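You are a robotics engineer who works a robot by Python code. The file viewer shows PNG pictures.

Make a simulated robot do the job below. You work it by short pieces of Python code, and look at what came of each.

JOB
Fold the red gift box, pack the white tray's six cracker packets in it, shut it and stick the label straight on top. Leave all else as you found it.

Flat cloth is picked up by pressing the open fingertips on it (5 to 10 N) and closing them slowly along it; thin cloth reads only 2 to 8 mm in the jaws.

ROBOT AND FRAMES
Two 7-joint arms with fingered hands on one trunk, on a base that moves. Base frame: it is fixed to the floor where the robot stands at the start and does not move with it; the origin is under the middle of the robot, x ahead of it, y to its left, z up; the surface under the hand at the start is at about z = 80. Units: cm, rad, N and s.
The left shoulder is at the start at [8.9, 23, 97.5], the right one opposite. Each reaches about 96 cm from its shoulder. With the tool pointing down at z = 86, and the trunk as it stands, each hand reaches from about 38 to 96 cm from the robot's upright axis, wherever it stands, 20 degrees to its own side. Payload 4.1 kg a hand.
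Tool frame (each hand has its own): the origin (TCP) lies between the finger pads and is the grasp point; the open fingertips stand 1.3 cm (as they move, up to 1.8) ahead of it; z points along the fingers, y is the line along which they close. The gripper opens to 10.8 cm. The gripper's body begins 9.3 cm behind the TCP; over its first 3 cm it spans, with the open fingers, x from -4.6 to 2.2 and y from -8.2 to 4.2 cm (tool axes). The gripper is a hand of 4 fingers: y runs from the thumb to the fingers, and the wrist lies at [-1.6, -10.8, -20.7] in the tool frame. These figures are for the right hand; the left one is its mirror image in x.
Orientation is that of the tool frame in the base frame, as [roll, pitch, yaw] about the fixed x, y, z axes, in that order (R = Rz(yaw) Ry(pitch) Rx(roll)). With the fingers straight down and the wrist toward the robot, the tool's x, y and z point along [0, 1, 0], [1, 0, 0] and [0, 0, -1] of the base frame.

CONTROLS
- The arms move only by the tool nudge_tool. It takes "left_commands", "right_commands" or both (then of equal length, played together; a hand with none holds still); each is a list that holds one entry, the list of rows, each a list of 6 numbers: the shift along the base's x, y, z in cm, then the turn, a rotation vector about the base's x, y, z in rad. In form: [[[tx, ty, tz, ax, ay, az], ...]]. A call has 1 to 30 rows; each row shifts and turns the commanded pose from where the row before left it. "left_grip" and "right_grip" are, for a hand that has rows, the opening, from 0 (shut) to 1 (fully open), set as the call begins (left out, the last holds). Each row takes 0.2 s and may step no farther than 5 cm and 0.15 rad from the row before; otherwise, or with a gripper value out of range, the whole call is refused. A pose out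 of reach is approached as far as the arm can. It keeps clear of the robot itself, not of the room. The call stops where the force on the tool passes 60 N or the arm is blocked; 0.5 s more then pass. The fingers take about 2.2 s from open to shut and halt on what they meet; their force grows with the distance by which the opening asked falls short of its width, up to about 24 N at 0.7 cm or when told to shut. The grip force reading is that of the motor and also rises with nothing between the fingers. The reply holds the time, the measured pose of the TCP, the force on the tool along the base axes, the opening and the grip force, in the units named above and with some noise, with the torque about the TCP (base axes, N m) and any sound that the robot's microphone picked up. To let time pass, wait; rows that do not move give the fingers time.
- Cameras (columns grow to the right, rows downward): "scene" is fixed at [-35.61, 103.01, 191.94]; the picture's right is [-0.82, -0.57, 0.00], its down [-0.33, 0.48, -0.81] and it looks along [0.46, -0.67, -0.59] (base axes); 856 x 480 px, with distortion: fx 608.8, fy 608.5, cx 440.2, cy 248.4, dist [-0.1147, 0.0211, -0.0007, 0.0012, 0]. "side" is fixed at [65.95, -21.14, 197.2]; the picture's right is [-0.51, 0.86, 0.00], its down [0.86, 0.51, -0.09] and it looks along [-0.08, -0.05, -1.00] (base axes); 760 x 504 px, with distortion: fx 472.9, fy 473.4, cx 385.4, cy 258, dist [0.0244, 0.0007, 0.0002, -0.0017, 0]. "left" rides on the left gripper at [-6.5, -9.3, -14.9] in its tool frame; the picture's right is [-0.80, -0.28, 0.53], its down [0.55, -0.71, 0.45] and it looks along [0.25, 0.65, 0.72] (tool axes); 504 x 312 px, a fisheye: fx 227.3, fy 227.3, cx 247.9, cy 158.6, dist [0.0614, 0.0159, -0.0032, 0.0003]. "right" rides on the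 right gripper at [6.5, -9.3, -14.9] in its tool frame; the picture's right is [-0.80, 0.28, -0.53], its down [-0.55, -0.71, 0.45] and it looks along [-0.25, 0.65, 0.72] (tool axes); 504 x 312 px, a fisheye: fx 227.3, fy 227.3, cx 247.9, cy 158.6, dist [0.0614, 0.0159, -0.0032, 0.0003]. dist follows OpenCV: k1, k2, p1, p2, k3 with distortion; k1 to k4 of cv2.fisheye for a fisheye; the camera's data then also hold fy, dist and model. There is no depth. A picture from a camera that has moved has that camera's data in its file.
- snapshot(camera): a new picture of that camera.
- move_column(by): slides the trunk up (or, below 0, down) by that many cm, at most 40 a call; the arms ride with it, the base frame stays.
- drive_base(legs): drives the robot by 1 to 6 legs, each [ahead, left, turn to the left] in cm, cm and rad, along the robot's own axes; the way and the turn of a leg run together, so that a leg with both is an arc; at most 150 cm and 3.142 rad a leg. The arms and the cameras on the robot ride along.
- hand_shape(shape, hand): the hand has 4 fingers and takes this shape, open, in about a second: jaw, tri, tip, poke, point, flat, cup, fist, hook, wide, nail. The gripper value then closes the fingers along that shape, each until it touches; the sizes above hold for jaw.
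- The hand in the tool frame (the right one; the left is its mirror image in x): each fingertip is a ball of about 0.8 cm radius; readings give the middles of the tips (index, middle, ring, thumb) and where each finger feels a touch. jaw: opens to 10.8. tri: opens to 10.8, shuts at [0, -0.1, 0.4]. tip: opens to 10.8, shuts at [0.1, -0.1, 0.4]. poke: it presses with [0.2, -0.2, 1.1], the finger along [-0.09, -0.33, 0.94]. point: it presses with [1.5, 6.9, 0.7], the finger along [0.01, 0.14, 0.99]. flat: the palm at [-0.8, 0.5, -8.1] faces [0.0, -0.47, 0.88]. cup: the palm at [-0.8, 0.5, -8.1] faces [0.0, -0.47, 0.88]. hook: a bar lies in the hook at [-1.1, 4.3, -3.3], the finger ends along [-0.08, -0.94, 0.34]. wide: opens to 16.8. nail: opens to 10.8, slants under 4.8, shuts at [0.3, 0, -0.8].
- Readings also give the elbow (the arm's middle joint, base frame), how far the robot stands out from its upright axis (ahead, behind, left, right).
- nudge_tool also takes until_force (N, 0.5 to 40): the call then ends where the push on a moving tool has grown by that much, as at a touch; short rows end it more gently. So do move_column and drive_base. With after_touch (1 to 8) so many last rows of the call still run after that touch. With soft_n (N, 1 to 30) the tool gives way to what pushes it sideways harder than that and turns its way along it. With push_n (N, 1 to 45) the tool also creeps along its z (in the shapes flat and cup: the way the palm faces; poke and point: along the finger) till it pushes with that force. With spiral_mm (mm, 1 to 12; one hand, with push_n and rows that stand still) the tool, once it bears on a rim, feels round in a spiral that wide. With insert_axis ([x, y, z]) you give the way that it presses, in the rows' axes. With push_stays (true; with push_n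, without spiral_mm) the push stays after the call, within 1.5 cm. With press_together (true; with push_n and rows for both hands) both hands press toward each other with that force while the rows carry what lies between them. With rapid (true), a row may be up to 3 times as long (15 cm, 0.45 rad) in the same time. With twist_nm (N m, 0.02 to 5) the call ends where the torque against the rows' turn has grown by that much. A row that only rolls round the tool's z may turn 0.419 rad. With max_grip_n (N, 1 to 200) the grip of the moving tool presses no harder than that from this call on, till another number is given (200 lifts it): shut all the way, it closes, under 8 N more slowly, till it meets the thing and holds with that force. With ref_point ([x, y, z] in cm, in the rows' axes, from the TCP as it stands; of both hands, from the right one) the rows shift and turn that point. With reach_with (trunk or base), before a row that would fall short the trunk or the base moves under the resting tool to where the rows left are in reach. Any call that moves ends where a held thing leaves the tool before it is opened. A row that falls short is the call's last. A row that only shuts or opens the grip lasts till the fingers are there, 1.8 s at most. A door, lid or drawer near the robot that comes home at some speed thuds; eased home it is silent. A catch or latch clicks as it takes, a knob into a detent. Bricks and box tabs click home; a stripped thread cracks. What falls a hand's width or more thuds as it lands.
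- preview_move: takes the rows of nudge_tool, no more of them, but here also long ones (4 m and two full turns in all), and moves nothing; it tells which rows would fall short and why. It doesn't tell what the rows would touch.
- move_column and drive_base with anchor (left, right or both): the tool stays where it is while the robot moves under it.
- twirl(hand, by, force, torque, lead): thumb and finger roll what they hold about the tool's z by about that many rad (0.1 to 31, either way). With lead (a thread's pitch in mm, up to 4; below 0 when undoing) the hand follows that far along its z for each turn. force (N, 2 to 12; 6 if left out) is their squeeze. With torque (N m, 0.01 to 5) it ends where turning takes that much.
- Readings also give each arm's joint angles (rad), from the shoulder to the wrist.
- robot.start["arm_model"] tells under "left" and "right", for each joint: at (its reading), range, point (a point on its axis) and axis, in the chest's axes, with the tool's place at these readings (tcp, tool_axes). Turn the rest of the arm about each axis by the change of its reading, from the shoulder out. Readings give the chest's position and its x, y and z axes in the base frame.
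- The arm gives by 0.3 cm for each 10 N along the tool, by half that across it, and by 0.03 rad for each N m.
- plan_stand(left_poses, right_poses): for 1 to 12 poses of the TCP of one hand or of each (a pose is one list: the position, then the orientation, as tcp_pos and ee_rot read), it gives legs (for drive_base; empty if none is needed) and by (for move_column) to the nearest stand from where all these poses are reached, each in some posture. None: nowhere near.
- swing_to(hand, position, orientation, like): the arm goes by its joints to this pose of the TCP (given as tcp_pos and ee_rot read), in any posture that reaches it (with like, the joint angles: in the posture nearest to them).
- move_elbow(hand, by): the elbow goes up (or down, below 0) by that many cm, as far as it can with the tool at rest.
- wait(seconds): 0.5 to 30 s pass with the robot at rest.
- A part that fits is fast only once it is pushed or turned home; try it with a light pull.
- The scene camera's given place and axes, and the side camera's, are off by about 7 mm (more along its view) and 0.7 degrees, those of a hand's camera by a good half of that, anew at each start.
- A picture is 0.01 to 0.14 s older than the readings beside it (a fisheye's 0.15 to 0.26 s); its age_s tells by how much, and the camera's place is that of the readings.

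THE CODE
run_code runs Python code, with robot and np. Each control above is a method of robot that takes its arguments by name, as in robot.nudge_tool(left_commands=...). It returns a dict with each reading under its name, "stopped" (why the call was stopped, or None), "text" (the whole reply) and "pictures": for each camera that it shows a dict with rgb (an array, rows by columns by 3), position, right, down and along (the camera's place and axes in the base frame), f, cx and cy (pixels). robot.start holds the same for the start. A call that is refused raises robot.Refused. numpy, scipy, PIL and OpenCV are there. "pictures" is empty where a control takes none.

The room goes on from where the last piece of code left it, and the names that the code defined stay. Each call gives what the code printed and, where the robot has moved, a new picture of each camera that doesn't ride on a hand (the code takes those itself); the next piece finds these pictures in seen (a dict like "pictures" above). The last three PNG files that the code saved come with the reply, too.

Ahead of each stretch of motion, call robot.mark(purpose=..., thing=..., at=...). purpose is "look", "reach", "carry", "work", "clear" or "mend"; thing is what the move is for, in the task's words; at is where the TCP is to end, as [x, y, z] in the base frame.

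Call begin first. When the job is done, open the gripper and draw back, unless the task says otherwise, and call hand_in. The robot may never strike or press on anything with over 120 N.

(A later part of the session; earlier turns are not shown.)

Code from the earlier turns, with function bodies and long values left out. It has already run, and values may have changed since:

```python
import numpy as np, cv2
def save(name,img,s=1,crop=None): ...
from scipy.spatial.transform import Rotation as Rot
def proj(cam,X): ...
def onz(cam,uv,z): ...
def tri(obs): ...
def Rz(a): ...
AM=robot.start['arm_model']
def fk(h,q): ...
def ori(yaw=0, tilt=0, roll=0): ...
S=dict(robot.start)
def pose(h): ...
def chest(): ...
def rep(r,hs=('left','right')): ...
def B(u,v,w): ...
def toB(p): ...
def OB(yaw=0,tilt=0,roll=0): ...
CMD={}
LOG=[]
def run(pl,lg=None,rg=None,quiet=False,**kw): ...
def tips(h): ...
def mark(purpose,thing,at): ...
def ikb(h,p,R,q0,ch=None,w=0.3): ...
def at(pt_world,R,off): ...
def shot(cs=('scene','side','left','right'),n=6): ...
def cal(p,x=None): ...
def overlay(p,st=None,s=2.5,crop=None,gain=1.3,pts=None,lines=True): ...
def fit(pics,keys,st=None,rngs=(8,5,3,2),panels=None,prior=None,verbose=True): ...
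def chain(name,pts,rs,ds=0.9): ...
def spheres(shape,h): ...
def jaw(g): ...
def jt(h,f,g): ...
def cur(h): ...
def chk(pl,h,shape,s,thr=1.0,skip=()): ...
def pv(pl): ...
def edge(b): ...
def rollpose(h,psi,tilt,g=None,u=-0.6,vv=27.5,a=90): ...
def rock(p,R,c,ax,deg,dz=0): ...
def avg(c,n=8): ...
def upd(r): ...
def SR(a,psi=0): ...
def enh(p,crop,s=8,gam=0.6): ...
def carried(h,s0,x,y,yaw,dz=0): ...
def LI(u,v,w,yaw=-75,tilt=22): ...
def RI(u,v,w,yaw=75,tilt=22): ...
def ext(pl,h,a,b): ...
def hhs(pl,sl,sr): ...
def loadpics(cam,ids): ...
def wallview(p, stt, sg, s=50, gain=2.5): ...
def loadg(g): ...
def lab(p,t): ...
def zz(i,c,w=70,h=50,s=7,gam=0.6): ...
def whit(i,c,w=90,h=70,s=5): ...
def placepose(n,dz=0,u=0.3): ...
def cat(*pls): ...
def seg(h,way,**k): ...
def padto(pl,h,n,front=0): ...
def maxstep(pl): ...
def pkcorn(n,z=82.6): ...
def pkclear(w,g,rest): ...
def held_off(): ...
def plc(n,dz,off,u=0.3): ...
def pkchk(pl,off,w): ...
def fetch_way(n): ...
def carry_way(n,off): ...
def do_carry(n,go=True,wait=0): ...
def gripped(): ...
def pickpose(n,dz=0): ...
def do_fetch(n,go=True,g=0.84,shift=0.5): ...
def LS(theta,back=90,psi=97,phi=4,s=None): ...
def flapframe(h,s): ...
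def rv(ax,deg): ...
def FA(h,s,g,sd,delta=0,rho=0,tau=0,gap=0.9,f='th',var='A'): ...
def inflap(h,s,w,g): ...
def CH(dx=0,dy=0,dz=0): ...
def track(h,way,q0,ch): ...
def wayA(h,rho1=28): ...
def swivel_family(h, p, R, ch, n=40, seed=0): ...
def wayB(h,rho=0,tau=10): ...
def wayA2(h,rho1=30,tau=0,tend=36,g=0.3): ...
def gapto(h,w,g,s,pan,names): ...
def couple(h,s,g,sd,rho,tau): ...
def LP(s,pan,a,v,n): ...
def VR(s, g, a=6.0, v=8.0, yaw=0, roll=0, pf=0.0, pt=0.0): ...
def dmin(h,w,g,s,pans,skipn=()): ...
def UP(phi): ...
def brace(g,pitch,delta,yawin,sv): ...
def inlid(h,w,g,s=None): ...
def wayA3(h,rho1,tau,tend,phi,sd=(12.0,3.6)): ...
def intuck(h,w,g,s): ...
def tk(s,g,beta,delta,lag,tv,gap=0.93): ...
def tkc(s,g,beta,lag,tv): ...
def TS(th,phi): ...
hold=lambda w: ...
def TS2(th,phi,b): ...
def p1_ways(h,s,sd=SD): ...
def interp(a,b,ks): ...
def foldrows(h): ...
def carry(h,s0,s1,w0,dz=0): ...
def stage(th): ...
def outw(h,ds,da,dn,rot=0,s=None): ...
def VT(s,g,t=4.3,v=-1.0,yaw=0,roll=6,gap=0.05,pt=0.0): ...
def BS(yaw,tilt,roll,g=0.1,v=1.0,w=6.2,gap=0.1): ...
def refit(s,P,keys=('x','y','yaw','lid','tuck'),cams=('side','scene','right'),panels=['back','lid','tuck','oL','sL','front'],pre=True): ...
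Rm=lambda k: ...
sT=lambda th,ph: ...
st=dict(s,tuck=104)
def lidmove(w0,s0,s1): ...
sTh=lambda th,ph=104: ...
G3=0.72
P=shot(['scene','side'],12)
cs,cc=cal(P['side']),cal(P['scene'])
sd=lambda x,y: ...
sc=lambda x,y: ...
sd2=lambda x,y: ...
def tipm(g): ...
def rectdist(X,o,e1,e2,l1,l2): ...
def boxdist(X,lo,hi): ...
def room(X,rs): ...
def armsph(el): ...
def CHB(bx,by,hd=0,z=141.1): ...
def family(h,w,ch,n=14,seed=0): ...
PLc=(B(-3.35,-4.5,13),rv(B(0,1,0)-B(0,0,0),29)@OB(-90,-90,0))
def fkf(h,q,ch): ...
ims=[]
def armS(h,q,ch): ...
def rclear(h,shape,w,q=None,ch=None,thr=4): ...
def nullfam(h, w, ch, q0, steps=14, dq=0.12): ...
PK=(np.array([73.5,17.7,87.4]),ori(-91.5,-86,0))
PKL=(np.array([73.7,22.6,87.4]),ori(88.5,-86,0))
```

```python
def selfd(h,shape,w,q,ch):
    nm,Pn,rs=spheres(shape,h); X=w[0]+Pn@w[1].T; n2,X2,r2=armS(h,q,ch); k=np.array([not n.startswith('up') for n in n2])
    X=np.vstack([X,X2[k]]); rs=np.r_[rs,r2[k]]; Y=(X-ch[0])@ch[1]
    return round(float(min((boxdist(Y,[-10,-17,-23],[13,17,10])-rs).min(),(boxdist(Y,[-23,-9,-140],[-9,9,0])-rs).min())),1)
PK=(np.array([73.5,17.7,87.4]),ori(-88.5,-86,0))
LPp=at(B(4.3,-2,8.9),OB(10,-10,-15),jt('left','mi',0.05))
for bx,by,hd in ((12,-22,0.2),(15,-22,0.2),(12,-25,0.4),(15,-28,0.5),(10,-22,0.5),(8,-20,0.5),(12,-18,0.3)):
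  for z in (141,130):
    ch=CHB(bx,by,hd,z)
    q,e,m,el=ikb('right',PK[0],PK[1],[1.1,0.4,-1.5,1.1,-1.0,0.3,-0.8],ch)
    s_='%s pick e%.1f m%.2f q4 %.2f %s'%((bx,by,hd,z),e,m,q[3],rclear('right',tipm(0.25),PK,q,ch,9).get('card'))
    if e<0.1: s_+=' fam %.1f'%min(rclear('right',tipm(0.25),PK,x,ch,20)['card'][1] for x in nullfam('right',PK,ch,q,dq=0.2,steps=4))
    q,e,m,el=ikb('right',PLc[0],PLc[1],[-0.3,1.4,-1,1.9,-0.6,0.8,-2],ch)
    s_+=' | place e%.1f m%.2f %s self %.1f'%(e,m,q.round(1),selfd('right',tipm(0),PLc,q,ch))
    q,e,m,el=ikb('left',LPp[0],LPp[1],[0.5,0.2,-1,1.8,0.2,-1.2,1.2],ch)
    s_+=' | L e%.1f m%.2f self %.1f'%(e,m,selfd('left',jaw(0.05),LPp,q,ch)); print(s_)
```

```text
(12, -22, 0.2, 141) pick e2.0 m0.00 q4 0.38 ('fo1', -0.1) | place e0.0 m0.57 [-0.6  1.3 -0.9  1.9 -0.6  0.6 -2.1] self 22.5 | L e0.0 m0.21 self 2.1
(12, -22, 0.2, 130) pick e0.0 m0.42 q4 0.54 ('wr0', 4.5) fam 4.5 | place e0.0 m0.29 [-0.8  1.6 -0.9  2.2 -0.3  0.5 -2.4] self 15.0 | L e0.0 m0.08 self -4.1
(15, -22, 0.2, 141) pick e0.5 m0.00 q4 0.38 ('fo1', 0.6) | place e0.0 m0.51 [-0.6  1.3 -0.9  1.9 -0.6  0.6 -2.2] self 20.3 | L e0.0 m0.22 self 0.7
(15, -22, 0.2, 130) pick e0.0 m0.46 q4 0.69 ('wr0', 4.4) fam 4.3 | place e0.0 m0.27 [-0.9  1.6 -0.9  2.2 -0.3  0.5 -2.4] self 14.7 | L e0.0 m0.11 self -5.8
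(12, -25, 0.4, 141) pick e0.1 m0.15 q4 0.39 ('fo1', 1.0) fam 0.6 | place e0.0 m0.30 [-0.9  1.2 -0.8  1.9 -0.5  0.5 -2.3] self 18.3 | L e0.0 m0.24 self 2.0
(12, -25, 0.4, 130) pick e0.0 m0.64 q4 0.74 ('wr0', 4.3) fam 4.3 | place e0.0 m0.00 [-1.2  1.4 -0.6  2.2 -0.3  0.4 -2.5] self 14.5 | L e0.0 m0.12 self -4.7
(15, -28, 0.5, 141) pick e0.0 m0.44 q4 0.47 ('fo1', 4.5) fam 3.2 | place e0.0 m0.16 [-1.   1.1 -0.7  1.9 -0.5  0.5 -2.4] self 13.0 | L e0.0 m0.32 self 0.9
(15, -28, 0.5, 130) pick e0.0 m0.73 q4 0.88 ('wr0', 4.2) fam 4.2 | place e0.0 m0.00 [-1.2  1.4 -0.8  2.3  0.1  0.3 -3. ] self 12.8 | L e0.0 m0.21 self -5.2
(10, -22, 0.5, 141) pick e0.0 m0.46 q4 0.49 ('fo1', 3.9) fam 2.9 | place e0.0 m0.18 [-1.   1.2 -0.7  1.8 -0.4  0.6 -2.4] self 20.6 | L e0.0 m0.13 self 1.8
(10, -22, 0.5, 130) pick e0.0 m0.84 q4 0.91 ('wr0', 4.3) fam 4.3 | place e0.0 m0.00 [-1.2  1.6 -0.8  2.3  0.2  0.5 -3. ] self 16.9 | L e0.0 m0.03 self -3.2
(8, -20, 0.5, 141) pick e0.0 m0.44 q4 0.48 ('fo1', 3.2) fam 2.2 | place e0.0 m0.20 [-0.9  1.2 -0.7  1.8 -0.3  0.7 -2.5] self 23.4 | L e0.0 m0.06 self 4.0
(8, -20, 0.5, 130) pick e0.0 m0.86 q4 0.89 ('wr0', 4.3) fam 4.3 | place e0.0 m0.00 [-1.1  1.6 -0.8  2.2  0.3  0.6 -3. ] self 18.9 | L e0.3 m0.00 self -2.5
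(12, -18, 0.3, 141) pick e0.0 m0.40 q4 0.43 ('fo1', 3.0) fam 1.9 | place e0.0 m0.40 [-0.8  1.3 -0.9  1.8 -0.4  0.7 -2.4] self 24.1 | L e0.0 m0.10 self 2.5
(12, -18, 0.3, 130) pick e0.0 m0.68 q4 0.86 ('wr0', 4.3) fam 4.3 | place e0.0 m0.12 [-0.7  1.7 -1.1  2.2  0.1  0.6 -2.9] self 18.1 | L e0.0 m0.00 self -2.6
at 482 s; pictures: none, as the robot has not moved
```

```python
def rel(w,c0,c1):
    Rr=c1[1]@c0[1].T; return (c1[0]+Rr@(w[0]-c0[0]),Rr@w[1])
STD=(15,-26,0.4); chP=CHB(*STD,129); ch0=chest()
PRE=(np.array([73.0,-15,91.5]),PK[1])
qP,e,m,el=ikb('right',PK[0],PK[1],[1.1,0.4,-1.5,1.1,-1.0,0.3,-0.8],chP); print('pick',qP.round(2),round(m,2),rclear('right',tipm(0.25),PK,qP,chP,6))
q=qP
for y in (10,2,-6,-15):
    w=(np.array([73.3,y,87.4+(17.7-y)*0.125]),PK[1]); q,e,m,el=ikb('right',w[0],w[1],q,chP); print(y,q.round(2),round(m,2),el[3].round(),rclear('right',tipm(0.25),w,q,chP,6))
qPre,e,m,el=ikb('right',PRE[0],PRE[1],q,chP)
for x in nullfam('right',PRE,chP,qPre,dq=0.3,steps=5): print('  fam',x.round(2),fkf('right',x,chP)[0][3].round())
PRE0=rel(PRE,chP,ch0); print(PRE0[0].round(1),Rot.from_matrix(PRE0[1]).as_euler('xyz').round(3))
wUp=(cur('right')[0]+[1.5,-3,11],cur('right')[1])
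q0=ikb('right',wUp[0],wUp[1],S['right_joint angles'],ch0,w=0.02)[0]; print(q0.round(2))
for k in np.linspace(0,1,9):
    q=q0+(qPre-q0)*k; a,R_,_=fk('right',q); w=(ch0[0]+ch0[1]@a,ch0[1]@R_)
    print(round(k,2),w[0].round(1),w[1][:,2].round(2),rclear('right',tipm(1),w,q,ch0,12),fkf('right',q,ch0)[0][3].round())
```

```text
pick [ 0.99  0.26 -1.29  0.85 -1.28  0.46 -0.91] 0.66 {'card': ('wr0', 4.2), 'strut': ('palm0', 3.6), 'board': ('camT', 5.5), 'table': ('ix1', 2.4), 'disp': ('ix1', 0.7)}
10 [ 0.93  0.48 -1.28  1.15 -1.42  0.45 -0.76] 0.88 [ 65. -41. 110.] {'card': ('wr0', 4.3), 'strut': ('ri0', 2.9), 'board': ('camT', 5.7), 'table': ('ix1', 3.4), 'disp': ('ixT', 3.9)}
2 [ 0.85  0.67 -1.24  1.37 -1.46  0.46 -0.74] 1.07 [ 65. -49. 111.] {'strut': ('ri1', 3.6), 'board': ('camT', 5.7), 'table': ('ix1', 4.4)}
-6 [ 0.74  0.85 -1.18  1.53 -1.41  0.48 -0.82] 0.99 [ 64. -57. 112.] {'board': ('camT', 5.7), 'table': ('ix1', 5.4)}
-15 [ 0.58  1.03 -1.06  1.65 -1.29  0.52 -1.01] 0.87 [ 60. -64. 113.] {'board': ('camT', 5.7)}
  fam [ 0.95  1.13 -1.71  1.79 -0.39  0.12 -1.71] [ 65. -62. 122.]
  fam [ 0.91  1.12 -1.64  1.75 -0.59  0.17 -1.52] [ 65. -63. 121.]
  fam [ 0.85  1.12 -1.54  1.72 -0.79  0.23 -1.35] [ 64. -63. 120.]
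  fam [ 0.78  1.1  -1.41  1.69 -0.98  0.31 -1.2 ] [ 63. -64. 118.]
  fam [ 0.69  1.08 -1.25  1.67 -1.15  0.4  -1.08] [ 62. -64. 116.]
  fam [ 0.58  1.03 -1.06  1.66 -1.3   0.52 -1.  ] [ 60. -65. 113.]
  fam [ 0.47  0.97 -0.87  1.65 -1.43  0.65 -0.95] [ 58. -64. 110.]
  fam [ 0.38  0.88 -0.68  1.64 -1.55  0.79 -0.94] [ 56. -64. 106.]
  fam [ 0.3   0.77 -0.5   1.64 -1.67  0.94 -0.94] [ 53. -62. 103.]
  fam [ 0.23  0.64 -0.32  1.64 -1.78  1.1  -0.97] [ 50. -60. 100.]
  fam [ 0.19  0.5  -0.16  1.64 -1.9   1.25 -1.02] [ 48. -57.  97.]
[ 39.6 -54.5 103.4] [-1.642  0.004 -0.375]
[ 0.57  0.48 -1.23  2.27  0.11 -1.81  1.59]
0.0 [ 27.6 -43.8 102.4] [-0.05  0.11 -0.99] {} [ 12. -78. 113.]
0.12 [ 33.7 -44.5 103.8] [ 0.18  0.04 -0.98] {} [ 12. -81. 114.]
0.25 [ 39.2 -45.7 106.2] [ 0.46 -0.05 -0.89] {} [ 12. -83. 115.]
0.38 [ 43.3 -47.  109.3] [ 0.74 -0.1  -0.67] {} [ 12. -86. 116.]
0.5 [ 45.7 -47.8 112. ] [ 0.94 -0.06 -0.35] {} [ 11. -88. 118.]
0.62 [ 46.2 -48.  113.4] [ 0.99  0.12 -0.02] {} [ 11. -90. 119.]
0.75 [ 45.1 -48.4 112.5] [0.89 0.42 0.18] {} [ 10. -92. 121.]
0.88 [ 42.7 -50.1 108.9] [0.67 0.73 0.16] {} [  9. -93. 123.]
1.0 [ 39.6 -54.5 103.4] [ 0.37  0.93 -0.07] {'box': ('ixT', 8.4)} [  9. -95. 125.]
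at 482 s; pictures: none, as the robot has not moved
```

```python
w0=cur('left'); wS=(np.array([25,-21.5,107.]),ori(10,-8,-12)); Rm=lambda k: interp(w0,wS,[k])[0][1]
wayL=[w0,(w0[0]+[1.6,1.8,2.2],Rm(0.02)),(np.array([43,-35,97.]),Rm(0.3)),(np.array([35,-26,104.]),Rm(0.7)),wS]
pL=seg('left',wayL,step=3.8,rstep=0.12); n=len(pL['left'][0])-1
pR=padto(seg('right',[cur('right'),wUp],step=2.5),'right',n,front=n-7)
pl={**pL,**pR}; print(maxstep(pl)); chk(pl,'left',jaw(0.1),dict(sTh(-1.5,88)),1.5); print(hhs(pl,jaw(0.1),jaw(G3)))
wSP=rel(wS,ch0,chP); qS=ikb('left',wS[0],wS[1],[0.3,0.3,-0.5,2,0.2,-1.3,1.3],ch0); print(qS[0].round(2),qS[2],wSP[0].round(1),rclear('left',jaw(0.1),wSP,qS[0],chP,15))
if pv(pl):
    mark('clear','red gift box',wS[0])
    r=run(pl)
    P=shot(['scene','side'],6)
    save('a.png',np.hstack([overlay(P['side'],st,5,(300,35,470,210),gain=1.5,lines=False),overlay(P['scene'],st,7,(460,155,600,280),gain=1.8,lines=False)]),1)
```

```text
{'left': (3.59, 0.114, 13), 'right': (2.21, 0.0, 13)}
  0 riT-back -0.3, ri0-lid 0.4, miT-back 1.4
  1 riT-back 0.4, riT-lid 0.6
  2 riT-back 1.3, riT-lid 1.3
[8.7, 9.3, 9.7, 9.7, 9.9, 10.4, 11.1, 11.7, 12.6, 14.2, 11.1, 8.9, 8.6, 8.8]
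[ 0.03  0.12 -0.27  2.51  0.06 -1.97  0.58] 4.440892098500626e-16 [46.7  9.7 95.1] {'card': ('ix2', 7.6), 'strut': ('ixT', 8.5), 'table': ('elb', 5.4)}
13 rows: every row is in reach
left fingertips at the last pose, as now bent (base frame): [[26.4, -22.2, 106.5], [26.2, -20.4, 106.2], [25.9, -18.7, 106.2], [23.5, -21.8, 106.9]]
right fingertips at the last pose, as now bent (base frame): [[32.4, -43.4, 101.5], [32.3, -45.1, 101.5], [32.2, -47.0, 101.7], [23.0, -43.9, 102.2]]
t 486.2 stopped: None
  left [24.86, -21.56, 107.02] [-3.0, 0.206, 1.741] F [0.2, 0.2, 0.0] op 1.05 0.1 q [0.024, 0.106, -0.258, 2.517, 0.056, -1.969, 0.557]
  right [27.69, -43.96, 102.35] [-3.072, -0.107, 1.49] F [0.3, 0.0, 0.1] op 7.84 0.0 q [0.637, 0.51, -1.286, 2.271, 0.161, -1.787, 1.655]
  | left joints allow a turn about the tool's z of: [4.712, -0.175] | right joints allow a turn about the tool's z of: [0.349, -1.745]
at 486 s; pictures: scene, side, a.png
```

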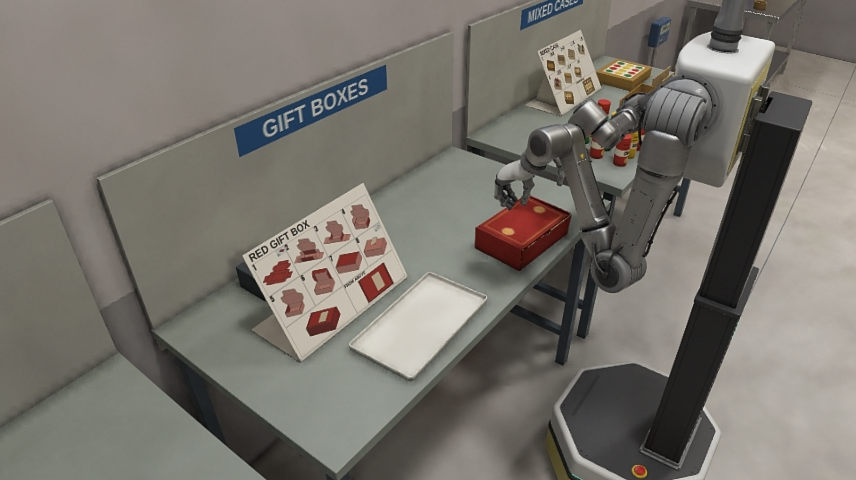

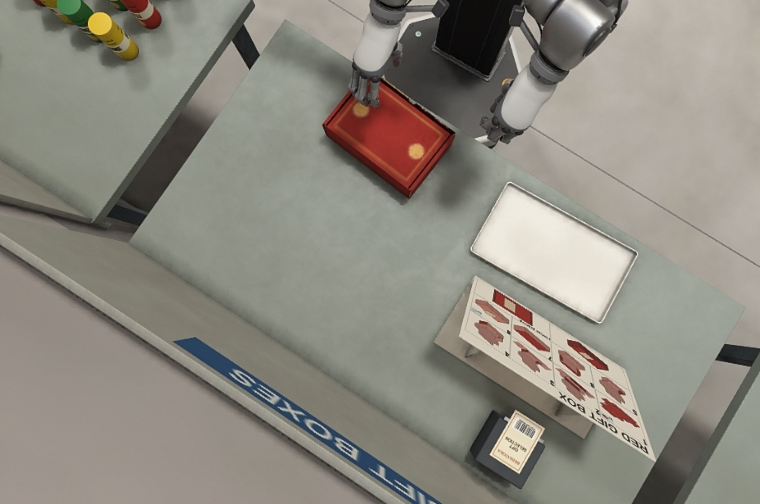

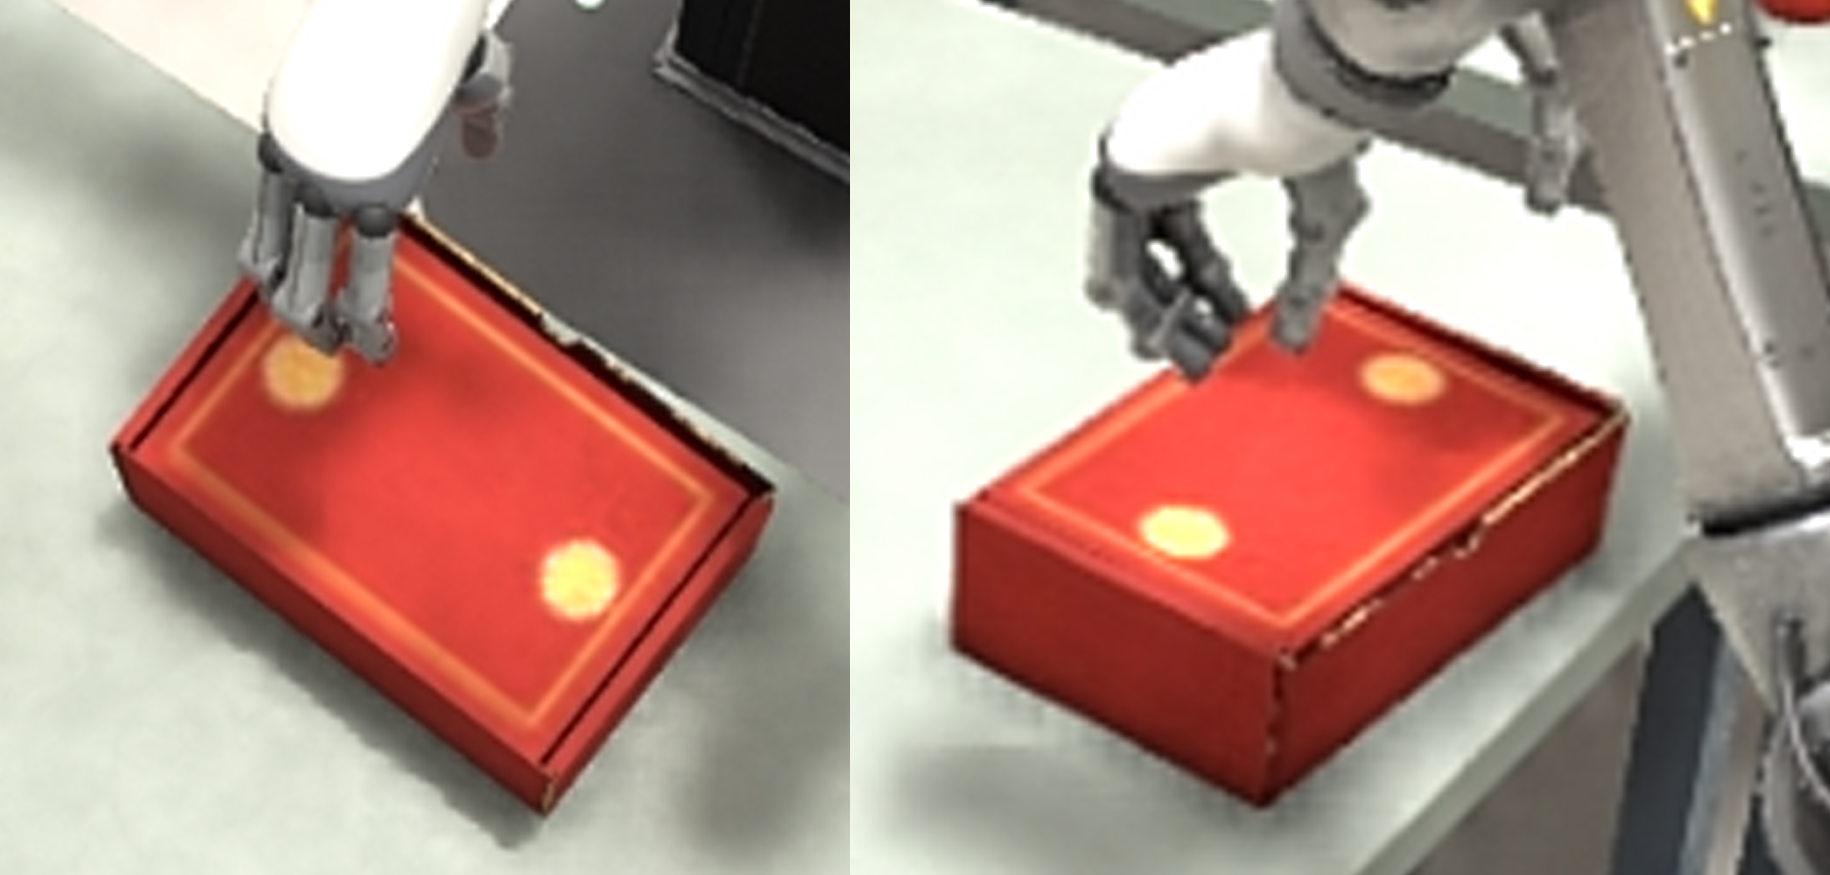

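```python
ch0=chest(); PRE0=rel(PRE,chP,ch0); print(S['left_elbow'],S['chest position'])
mark('reach','label',PK[0])
r=upd(robot.hand_shape(shape='tip',hand='right')); print(S['right_fingertips'],S['right_opening'])
r=upd(robot.swing_to(hand='right',position=[float(x) for x in PRE0[0].round(2)],orientation=[float(x) for x in Rot.from_matrix(PRE0[1]).as_euler('xyz').round(4)],like=[float(x) for x in qPre.round(3)])); CMD.pop('right',None); rep(r)
print(S['right_elbow'],S['chest position'])
```

```text
[-6.26, -14.75, 103.24] [-17.37, -41.91, 141.26]
[[-0.07, 6.06, 0.29], [-0.98, -0.42, -4.89], [-2.71, -0.76, -5.5], [-0.74, -6.07, 0.16]] 10.03
t 490.8 stopped: None
  left [24.86, -21.66, 106.98] [-3.0, 0.206, 1.743] F [0.5, 0.8, -0.6] op 1.05 0.0 q [0.026, 0.106, -0.258, 2.519, 0.054, -1.972, 0.557]
  right [39.54, -54.68, 103.65] [-1.64, 0.0, -0.379] F [-0.4, -0.1, 0.4] op 10.02 0.0 q [0.59, 1.042, -1.07, 1.677, -1.319, 0.506, -0.963]
[8.52, -95.7, 125.18] [-17.19, -42.15, 141.12]
at 491 s; pictures: scene, side
```

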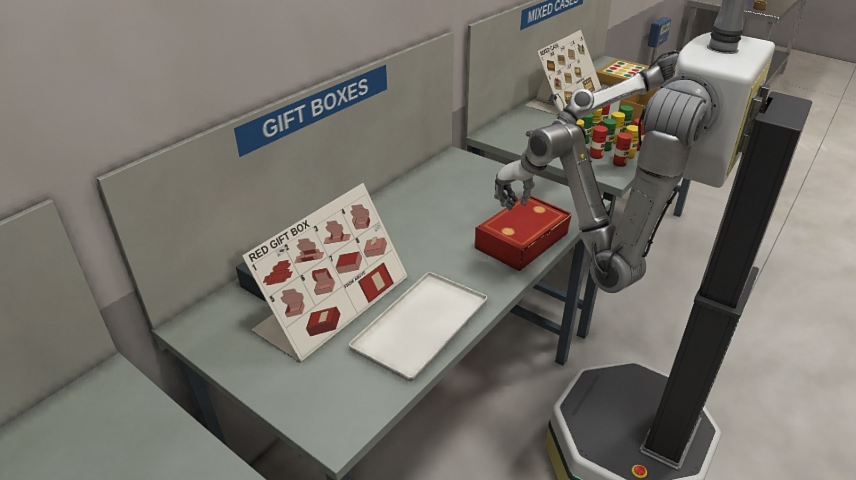

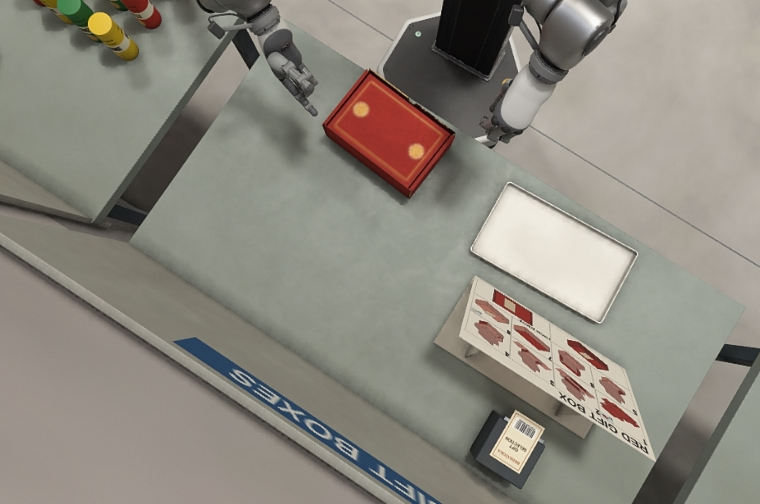

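```python
P=shot(['scene','side','right'],8); PBOX=P
sC=dict(sTh(-1.5,88),x=31.34)
sC=fit([P['side'],P['scene']],['x','y','yaw','lid','front','back'],sC,rngs=(2,2,1.5),panels=['back','lid','oL','sL','sR','front']); print(180-sC['back']-sC['lid'])
save('a.png',np.hstack([overlay(P['side'],sC,5,(300,35,470,210),gain=1.5),overlay(P['right'],sC,2.805,gain=1.2)[:875]]),1)
X,e=tri([(cal(P['side']),[487.5,80]),(cal(P['scene']),[640.5,448.5])]); print('column foot front-left',X.round(1),e,(X[:2]-S['robot x, y, heading'][:2]).round(1))
def leg(to):
    x,y,h=S['robot x, y, heading']; th=to[2]-h; d=Rz(-h)[:2,:2]@[to[0]-x,to[1]-y]
    V=np.array([[np.sin(th),-(1-np.cos(th))],[1-np.cos(th),np.sin(th)]])/th if abs(th)>1e-3 else np.eye(2)
    return [float(v) for v in np.r_[np.linalg.solve(V,d),th]]
def along(lg,k):
    x,y,h=S['robot x, y, heading']; th=lg[2]*k+1e-9; V=np.array([[np.sin(th),-(1-np.cos(th))],[1-np.cos(th),np.sin(th)]])/th
    d=Rz(h)[:2,:2]@V@np.array(lg[:2])*k; return (x+d[0],y+d[1],h+th)
lg_=leg(STD); print(lg_)
for k,z in ((0.25,141),(0.5,141),(0.75,141),(1,141),(1,130)):
    b=along(lg_,k); ch=CHB(*b,z); o=[]
    for h,shp in (('right',tipm(1)),('left',jaw(0.1))):
        w=rel(pose(h),chest(),ch); o.append((w[0].round().tolist(),rclear(h,shp,w,S[h+'_joint angles'],ch,9)))
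    print(np.round(b,2),o)
```

```text
[107, 136] {'x': np.float64(31.34), 'y': np.float64(-40.71), 'yaw': np.float64(-7.32), 'lid': np.float64(77.73), 'front': np.float64(85.99), 'back': np.float64(88.19)} res 0.24
14.084755033814218
column foot front-left [-23.3 -29.6  26.6] [array([-0. , -0.6]), array([-0.6,  0.2])] [-5.2 12.2]
[35.79137713818499, 8.955335337391846, 0.396]
[ -9.24 -39.14   0.1 ] [([49.0, -45.0, 104.0], {}), ([31.0, -14.0, 107.0], {})]
[ -0.74 -35.57   0.2 ] [([58.0, -36.0, 104.0], {}), ([37.0, -7.0, 107.0], {})]
[  7.37 -31.17   0.3 ] [([66.0, -26.0, 104.0], {}), ([42.0, 1.0, 107.0], {})]
[ 15.  -26.    0.4] [([73.0, -15.0, 104.0], {'board': ('camT', 6.3)}), ([46.0, 10.0, 107.0], {})]
[ 15.  -26.    0.4] [([73.0, -15.0, 93.0], {'board': ('camT', 6.3), 'table': ('ixT', 5.9)}), ([46.0, 10.0, 96.0], {'card': ('ix2', 8.2), 'strut': ('ixT', 8.8), 'table': ('elb', 6.3)})]
at 495 s; pictures: none, as the robot has not moved
```

```python
P=shot(['scene','side','right'],2)
s0=dict(sC,lid=92)
save('a.png',np.hstack([overlay(P['side'],s0,5,(300,35,470,210),gain=1.5,lines=False),overlay(P['scene'],s0,7,(460,155,600,280),gain=1.8,lines=False)]),1)
save('b.png',np.vstack([overlay(PBOX['right'],s0,2.4,gain=1.2,lines=False),overlay(P['right'],s0,2.4,gain=1.2)]),1)
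```

```text
at 497 s; pictures: a.png, b.png
```

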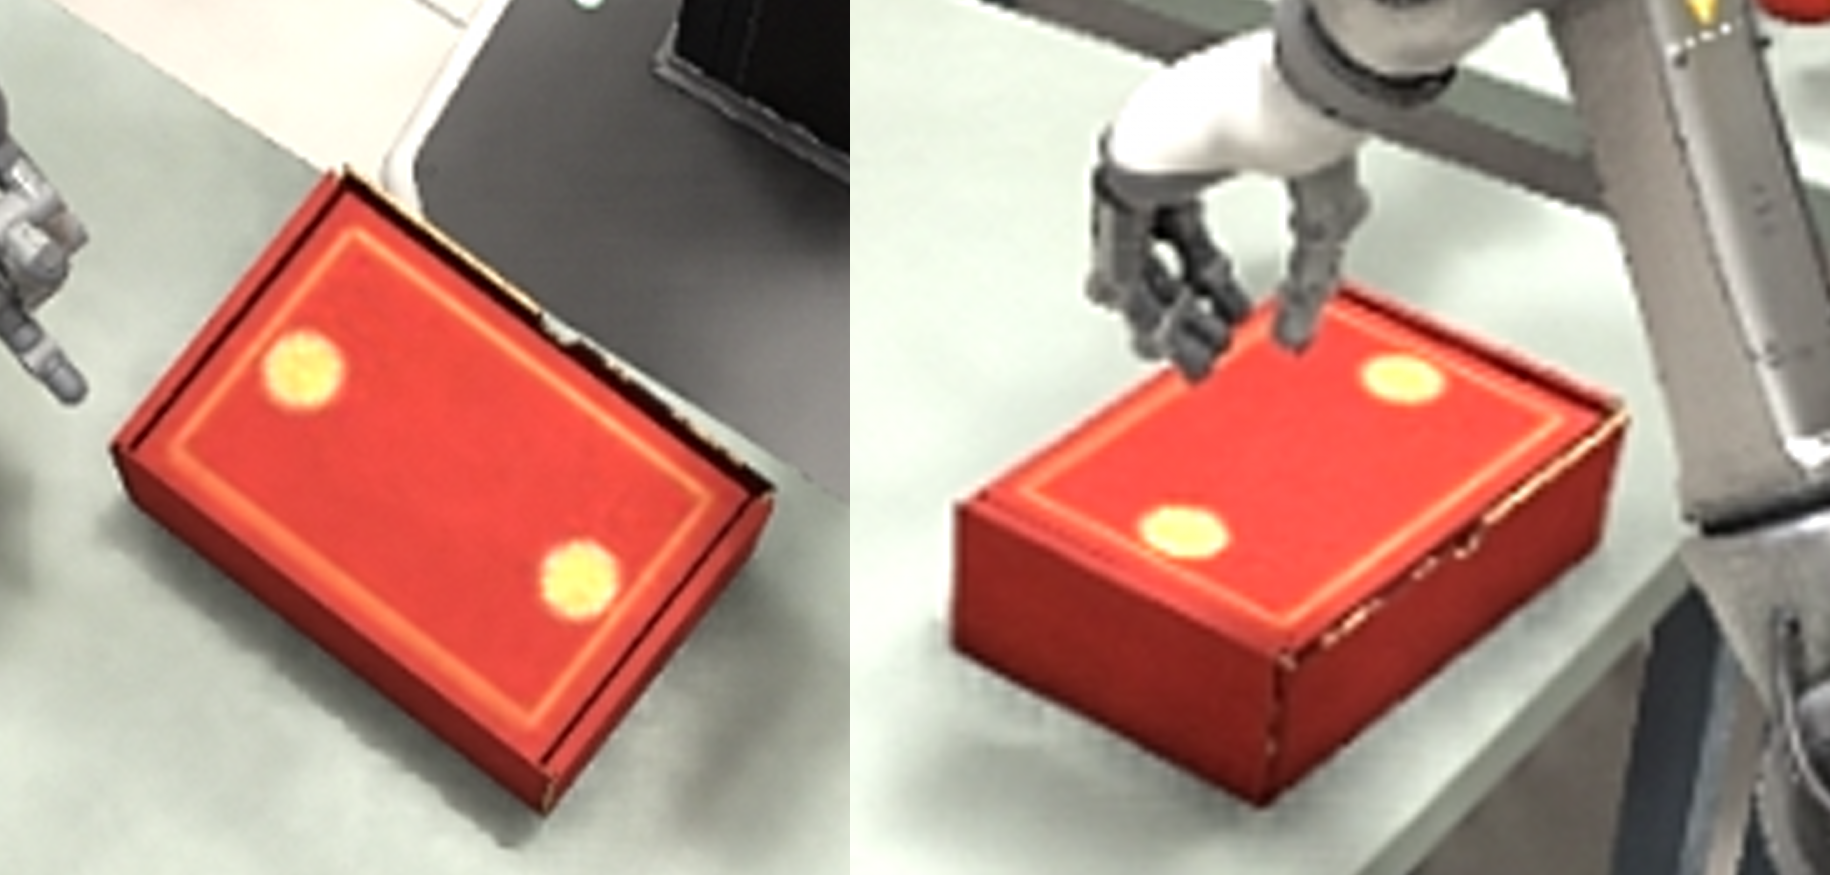

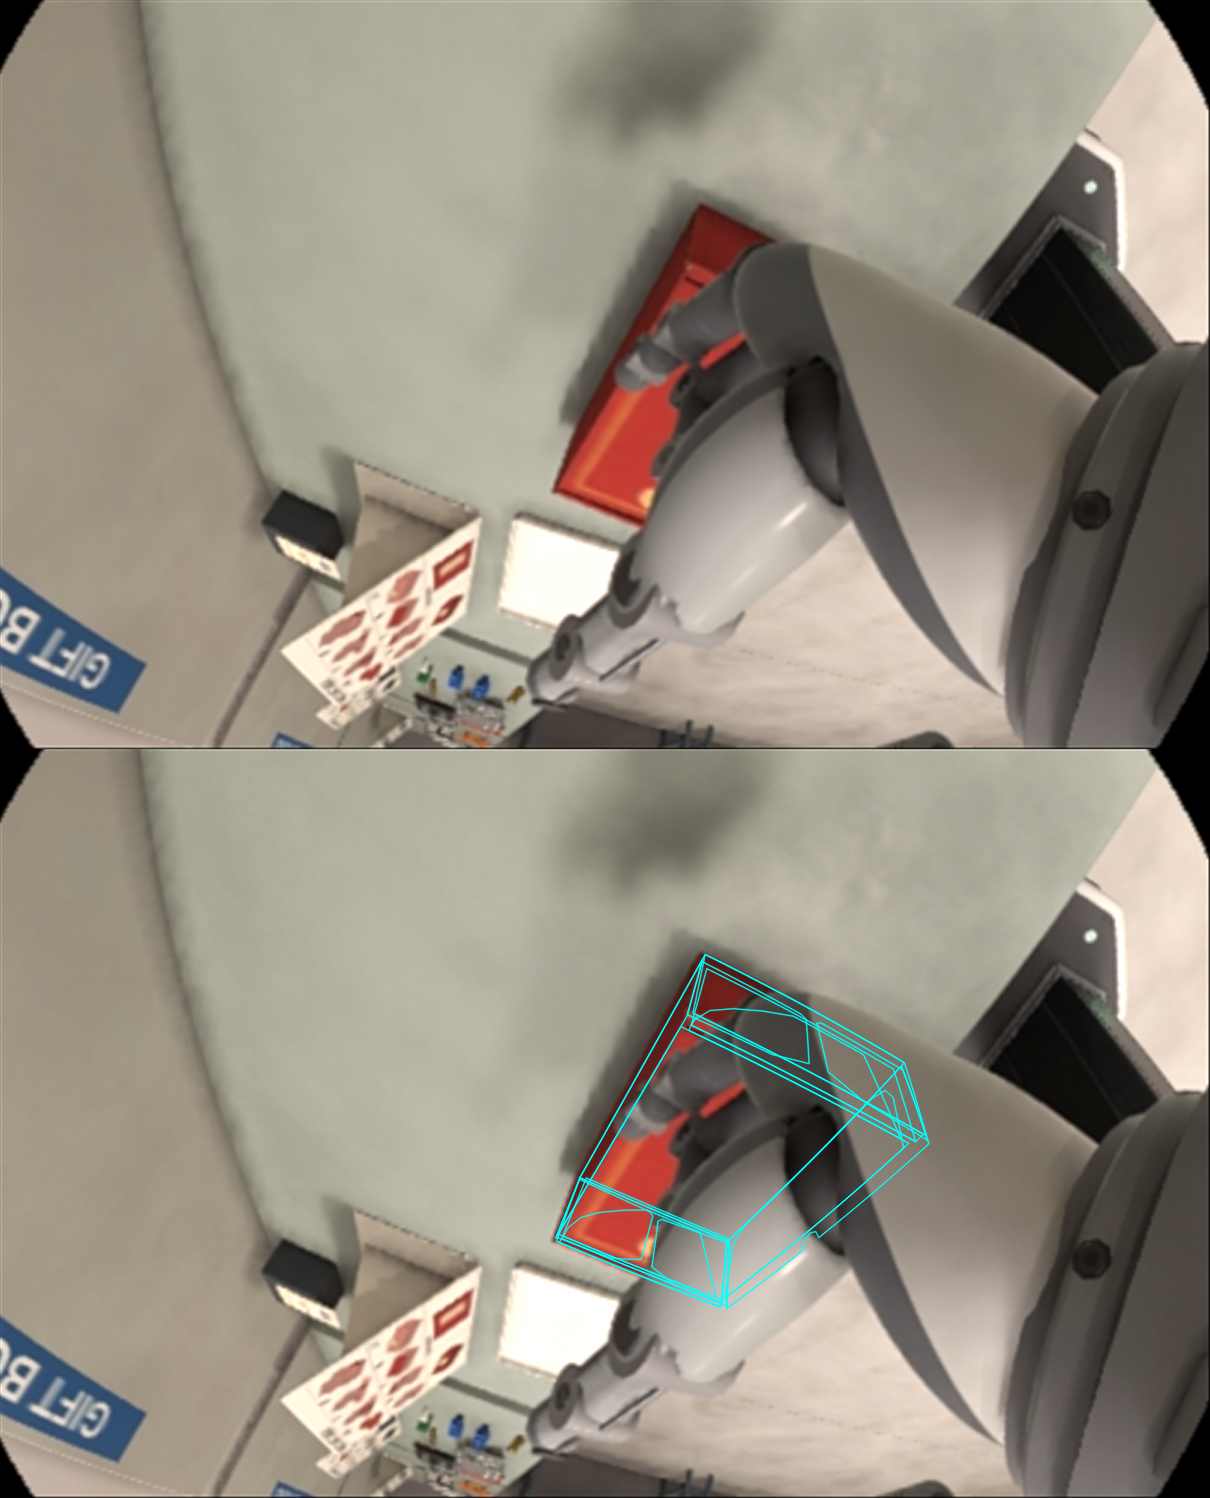

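```python
sC=dict(sC,lid=93); STD=(13.8,-25.3,0.4); lg_=leg(STD)
mark('reach','label',PK[0])
r=upd(robot.drive_base(legs=[[round(v,3) for v in lg_]])); CMD.clear(); rep(r); print(S['robot x, y, heading'])
ch=CH(dz=-12)
for h,shp in (('right',tipm(1)),('left',jaw(0.1))):
    w=rel(pose(h),chest(),ch); print(h,w[0].round(1),rclear(h,shp,w,S[h+'_joint angles'],ch,9))
```

```text
t 500.4 stopped: None
  left [46.83, 9.6, 107.01] [-3.002, 0.204, 2.133] F [0.5, -0.3, -0.4] op 1.05 0.1 q [0.026, 0.106, -0.258, 2.519, 0.054, -1.974, 0.557]
  right [72.85, -15.21, 103.68] [-1.638, 0.0, 0.012] F [-0.4, -0.4, -0.3] op 10.02 0.1 q [0.59, 1.042, -1.07, 1.677, -1.319, 0.506, -0.963]
[14.97, -24.77, 0.392]
right [ 72.9 -15.2  91.7] {'board': ('camT', 6.4), 'table': ('ixT', 4.9)}
left [46.8  9.6 95. ] {'card': ('ix2', 7.4), 'strut': ('ixT', 8.3), 'table': ('elb', 5.3)}
at 500 s; pictures: scene, side
```

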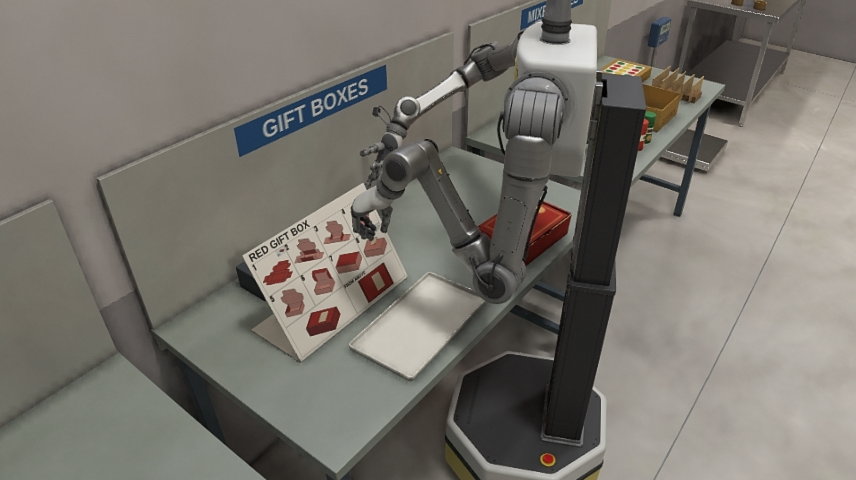

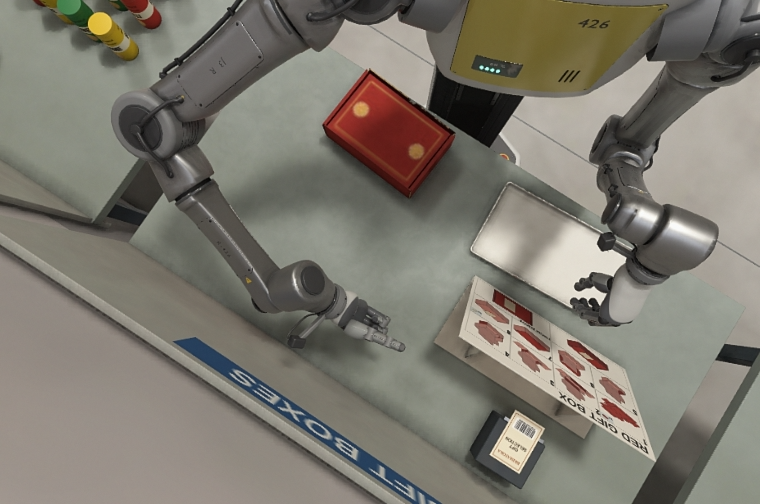

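```python
r=upd(robot.move_column(by=-11)); CMD.clear(); rep(r); print(S['chest position'],S['left_elbow'],S['right_elbow'])
P=shot(['side','right','scene'],6); PD1=P
LAB=np.array([[72.4,16.4,87.4],[72.6,24.1,87.4],[84.1,23.9,87.4],[83.9,16.0,87.4]])
DSP=np.array([[x,y,z] for x,y in ((75.7,14.3),(86.4,14.15),(86.7,25.7),(76,25.9)) for z in (80,87.2)])
save('a.png',overlay(P['right'],sC,3,gain=1.3,lines=False,pts=np.vstack([LAB,DSP,tips('right')])),1)
```

```text
t 504.4 stopped: None
  left [46.72, 9.54, 96.13] [-3.002, 0.204, 2.133] F [0.1, -0.3, 0.1] op 1.05 0.0 q [0.024, 0.105, -0.257, 2.519, 0.054, -1.972, 0.555]
  right [72.77, -15.28, 92.67] [-1.639, 0.001, 0.01] F [0.0, 0.6, -0.2] op 10.02 0.0 q [0.59, 1.042, -1.07, 1.677, -1.321, 0.506, -0.962]
[15.55, -25.21, 130.06] [14.76, 4.17, 92.14] [59.71, -65.35, 114.47]
at 505 s; pictures: scene, side, a.png
```

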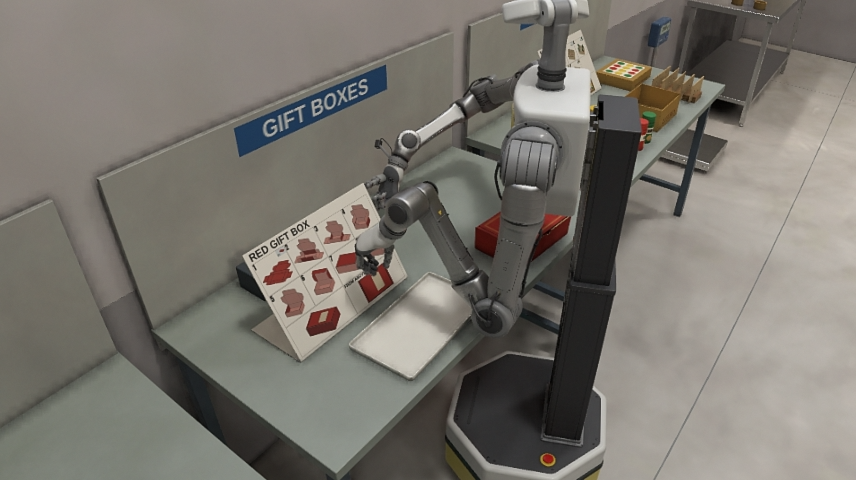

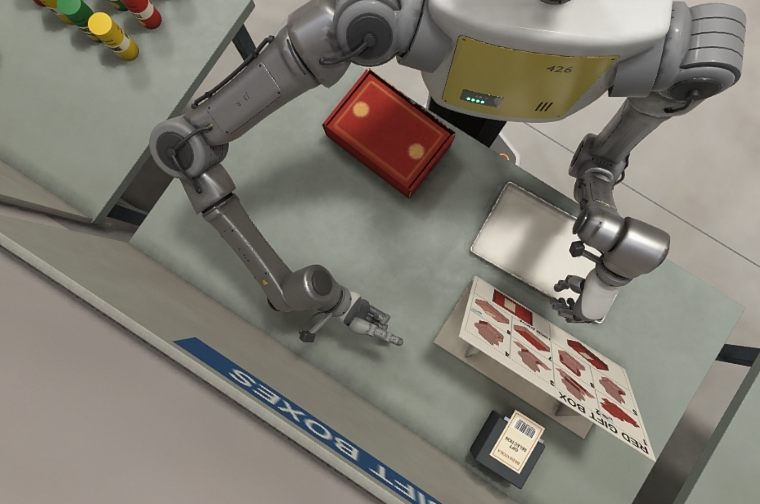

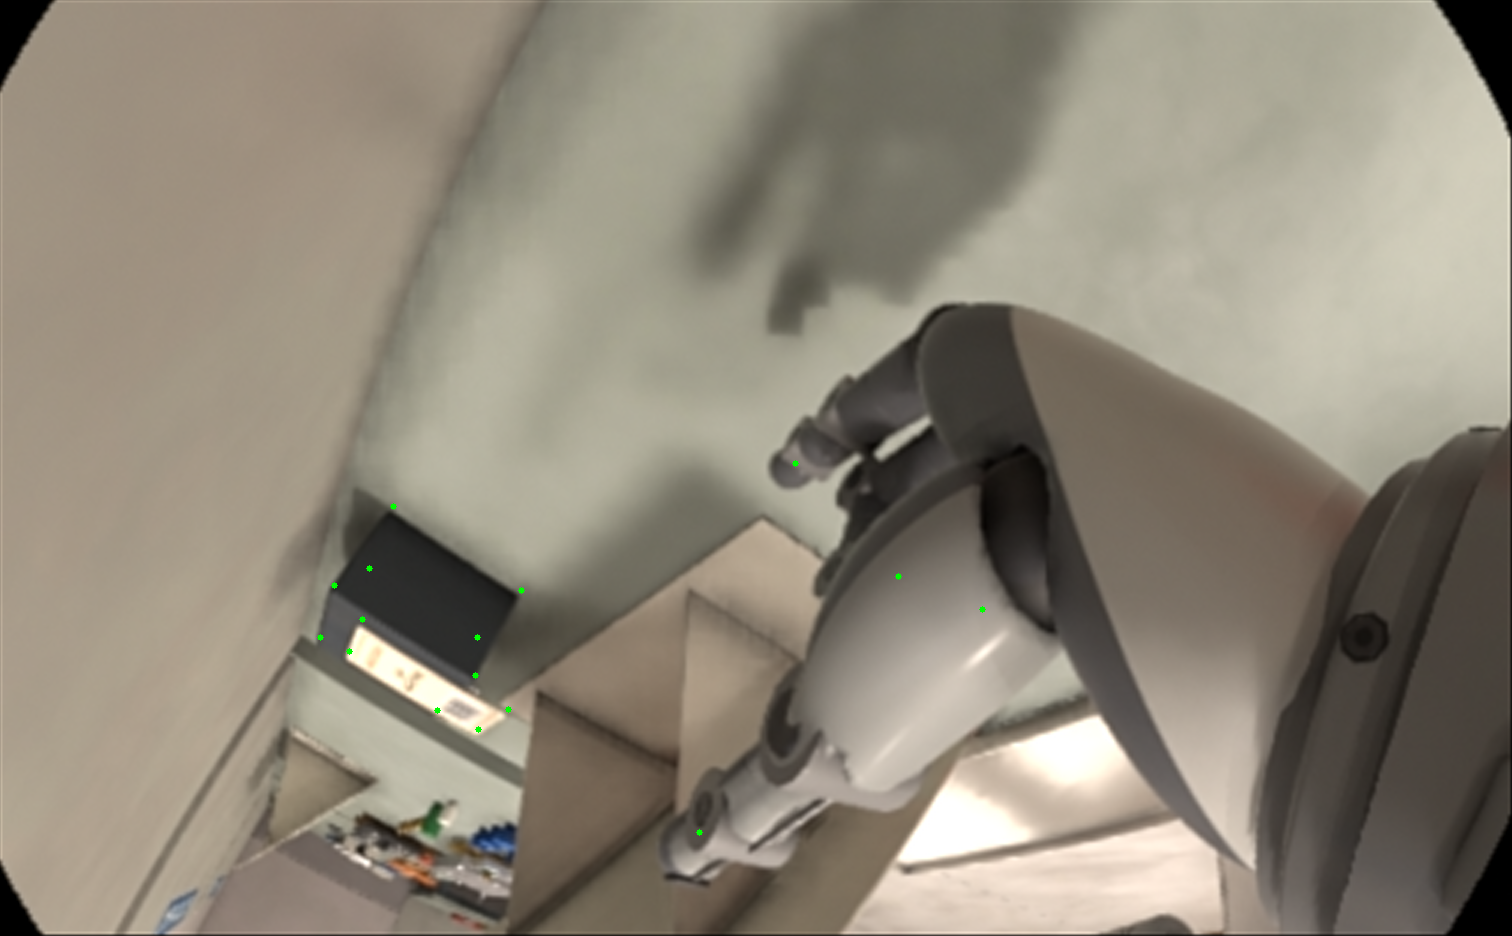

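```python
PK=(np.array([73.45,17.6,87.45]),ori(-88.5,-86,0))
wA=(np.array([73.5,10.0,87.9]),PK[1])
way=[cur('right'),(np.array([73.4,-2,90.0]),PK[1]),wA]
pl=seg('right',way,step=3.0); print(maxstep(pl)); q=S['right_joint angles']
for i,(p,R_) in enumerate(zip(*pl['right'])):
    w=(p,R_.as_matrix()); q=ikb('right',w[0],w[1],q,chest(),w=0.05)[0]; g=max(0.3,1-0.085*max(i-1,0))
    print(i,p.round(1),q.round(2),rclear('right',tipm(g),w,q,chest(),5))
if pv(pl):
    r=run(pl,rg=0.3); print(S['right_fingertips'],S['right_elbow'],S['chest position'],rclear('right',tipm(0.3),pose('right'),S['right_joint angles'],chest(),6))
    P=shot(['side','right'],6); PD2=P
    save('a.png',overlay(P['right'],sC,3,gain=1.3,lines=False,pts=np.vstack([LAB,DSP,tips('right')[[0,3]]])),1)
    save('b.png',overlay(P['side'],sC,5,(340,290,580,500),gain=1.2,lines=False,pts=np.vstack([LAB,tips('right')[[0,3]]])),1)
```

```text
{'right': (2.8, 0.003, 11)}
0 [ 72.8 -15.3  92.7] [ 0.58  1.04 -1.07  1.67 -1.31  0.51 -0.98] {}
1 [ 72.8 -14.3  92.5] [ 0.6   1.02 -1.08  1.66 -1.32  0.5  -0.96] {}
2 [ 73.  -12.3  92. ] [ 0.64  0.98 -1.11  1.62 -1.35  0.49 -0.92] {}
3 [73.1 -9.5 91.5] [ 0.69  0.92 -1.14  1.58 -1.38  0.49 -0.88] {}
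4 [73.3 -6.8 90.9] [ 0.73  0.85 -1.17  1.53 -1.4   0.48 -0.85] {}
5 [73.4 -4.1 90.4] [ 0.76  0.79 -1.19  1.47 -1.42  0.48 -0.83] {'table': ('ix1', 4.9)}
6 [73.4 -1.3 89.9] [ 0.8   0.73 -1.21  1.41 -1.43  0.47 -0.81] {'table': ('ix1', 4.5)}
7 [73.4  1.5 89.4] [ 0.83  0.66 -1.23  1.34 -1.43  0.47 -0.8 ] {'strut': ('ri1', 4.1), 'table': ('ix1', 4.1)}
8 [73.5  4.2 88.9] [ 0.86  0.6  -1.25  1.27 -1.43  0.46 -0.8 ] {'strut': ('ri0', 3.4), 'table': ('ix1', 3.7)}
9 [73.5  7.  88.4] [ 0.88  0.53 -1.26  1.19 -1.42  0.46 -0.81] {'strut': ('ri0', 3.1), 'table': ('ix1', 3.3)}
10 [73.5  9.  88.1] [ 0.9   0.47 -1.26  1.13 -1.4   0.46 -0.83] {'strut': ('ri0', 2.9), 'table': ('ix1', 3.0), 'disp': ('ixT', 4.7)}
11 [73.5 10.  87.9] [ 0.91  0.45 -1.27  1.1  -1.39  0.46 -0.84] {'card': ('wr0', 4.7), 'strut': ('ri0', 2.9), 'table': ('ix1', 2.9), 'disp': ('ixT', 3.8)}
11 rows: every row is in reach
right fingertips at the last pose, as now bent (base frame): [[73.6, 9.9, 81.8], [72.7, 5.1, 88.6], [71.1, 4.0, 89.1], [72.9, 10.7, 93.9]]
t 510.7 stopped: None
  right [73.6, 9.89, 87.63] [-1.639, 0.0, 0.027] F [0.2, 0.4, -0.6] op 3.12 0.0 q [0.873, 0.435, -1.194, 1.101, -1.47, 0.497, -0.822]
  | right joints allow a turn about the tool's z of: [1.222, -0.349]
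[[-0.04, 2.38, 0.44], [-0.88, -0.42, -5.11], [-2.72, -0.72, -6.0], [-0.18, -2.39, 0.37]] [63.26, -40.64, 108.77] [15.51, -25.13, 130.11] {'card': ('wr0', 4.6), 'strut': ('ri0', 2.9), 'board': ('camT', 5.4), 'table': ('ix1', 2.6), 'disp': ('ixT', 3.9)}
at 511 s; pictures: scene, side, a.png, b.png
```

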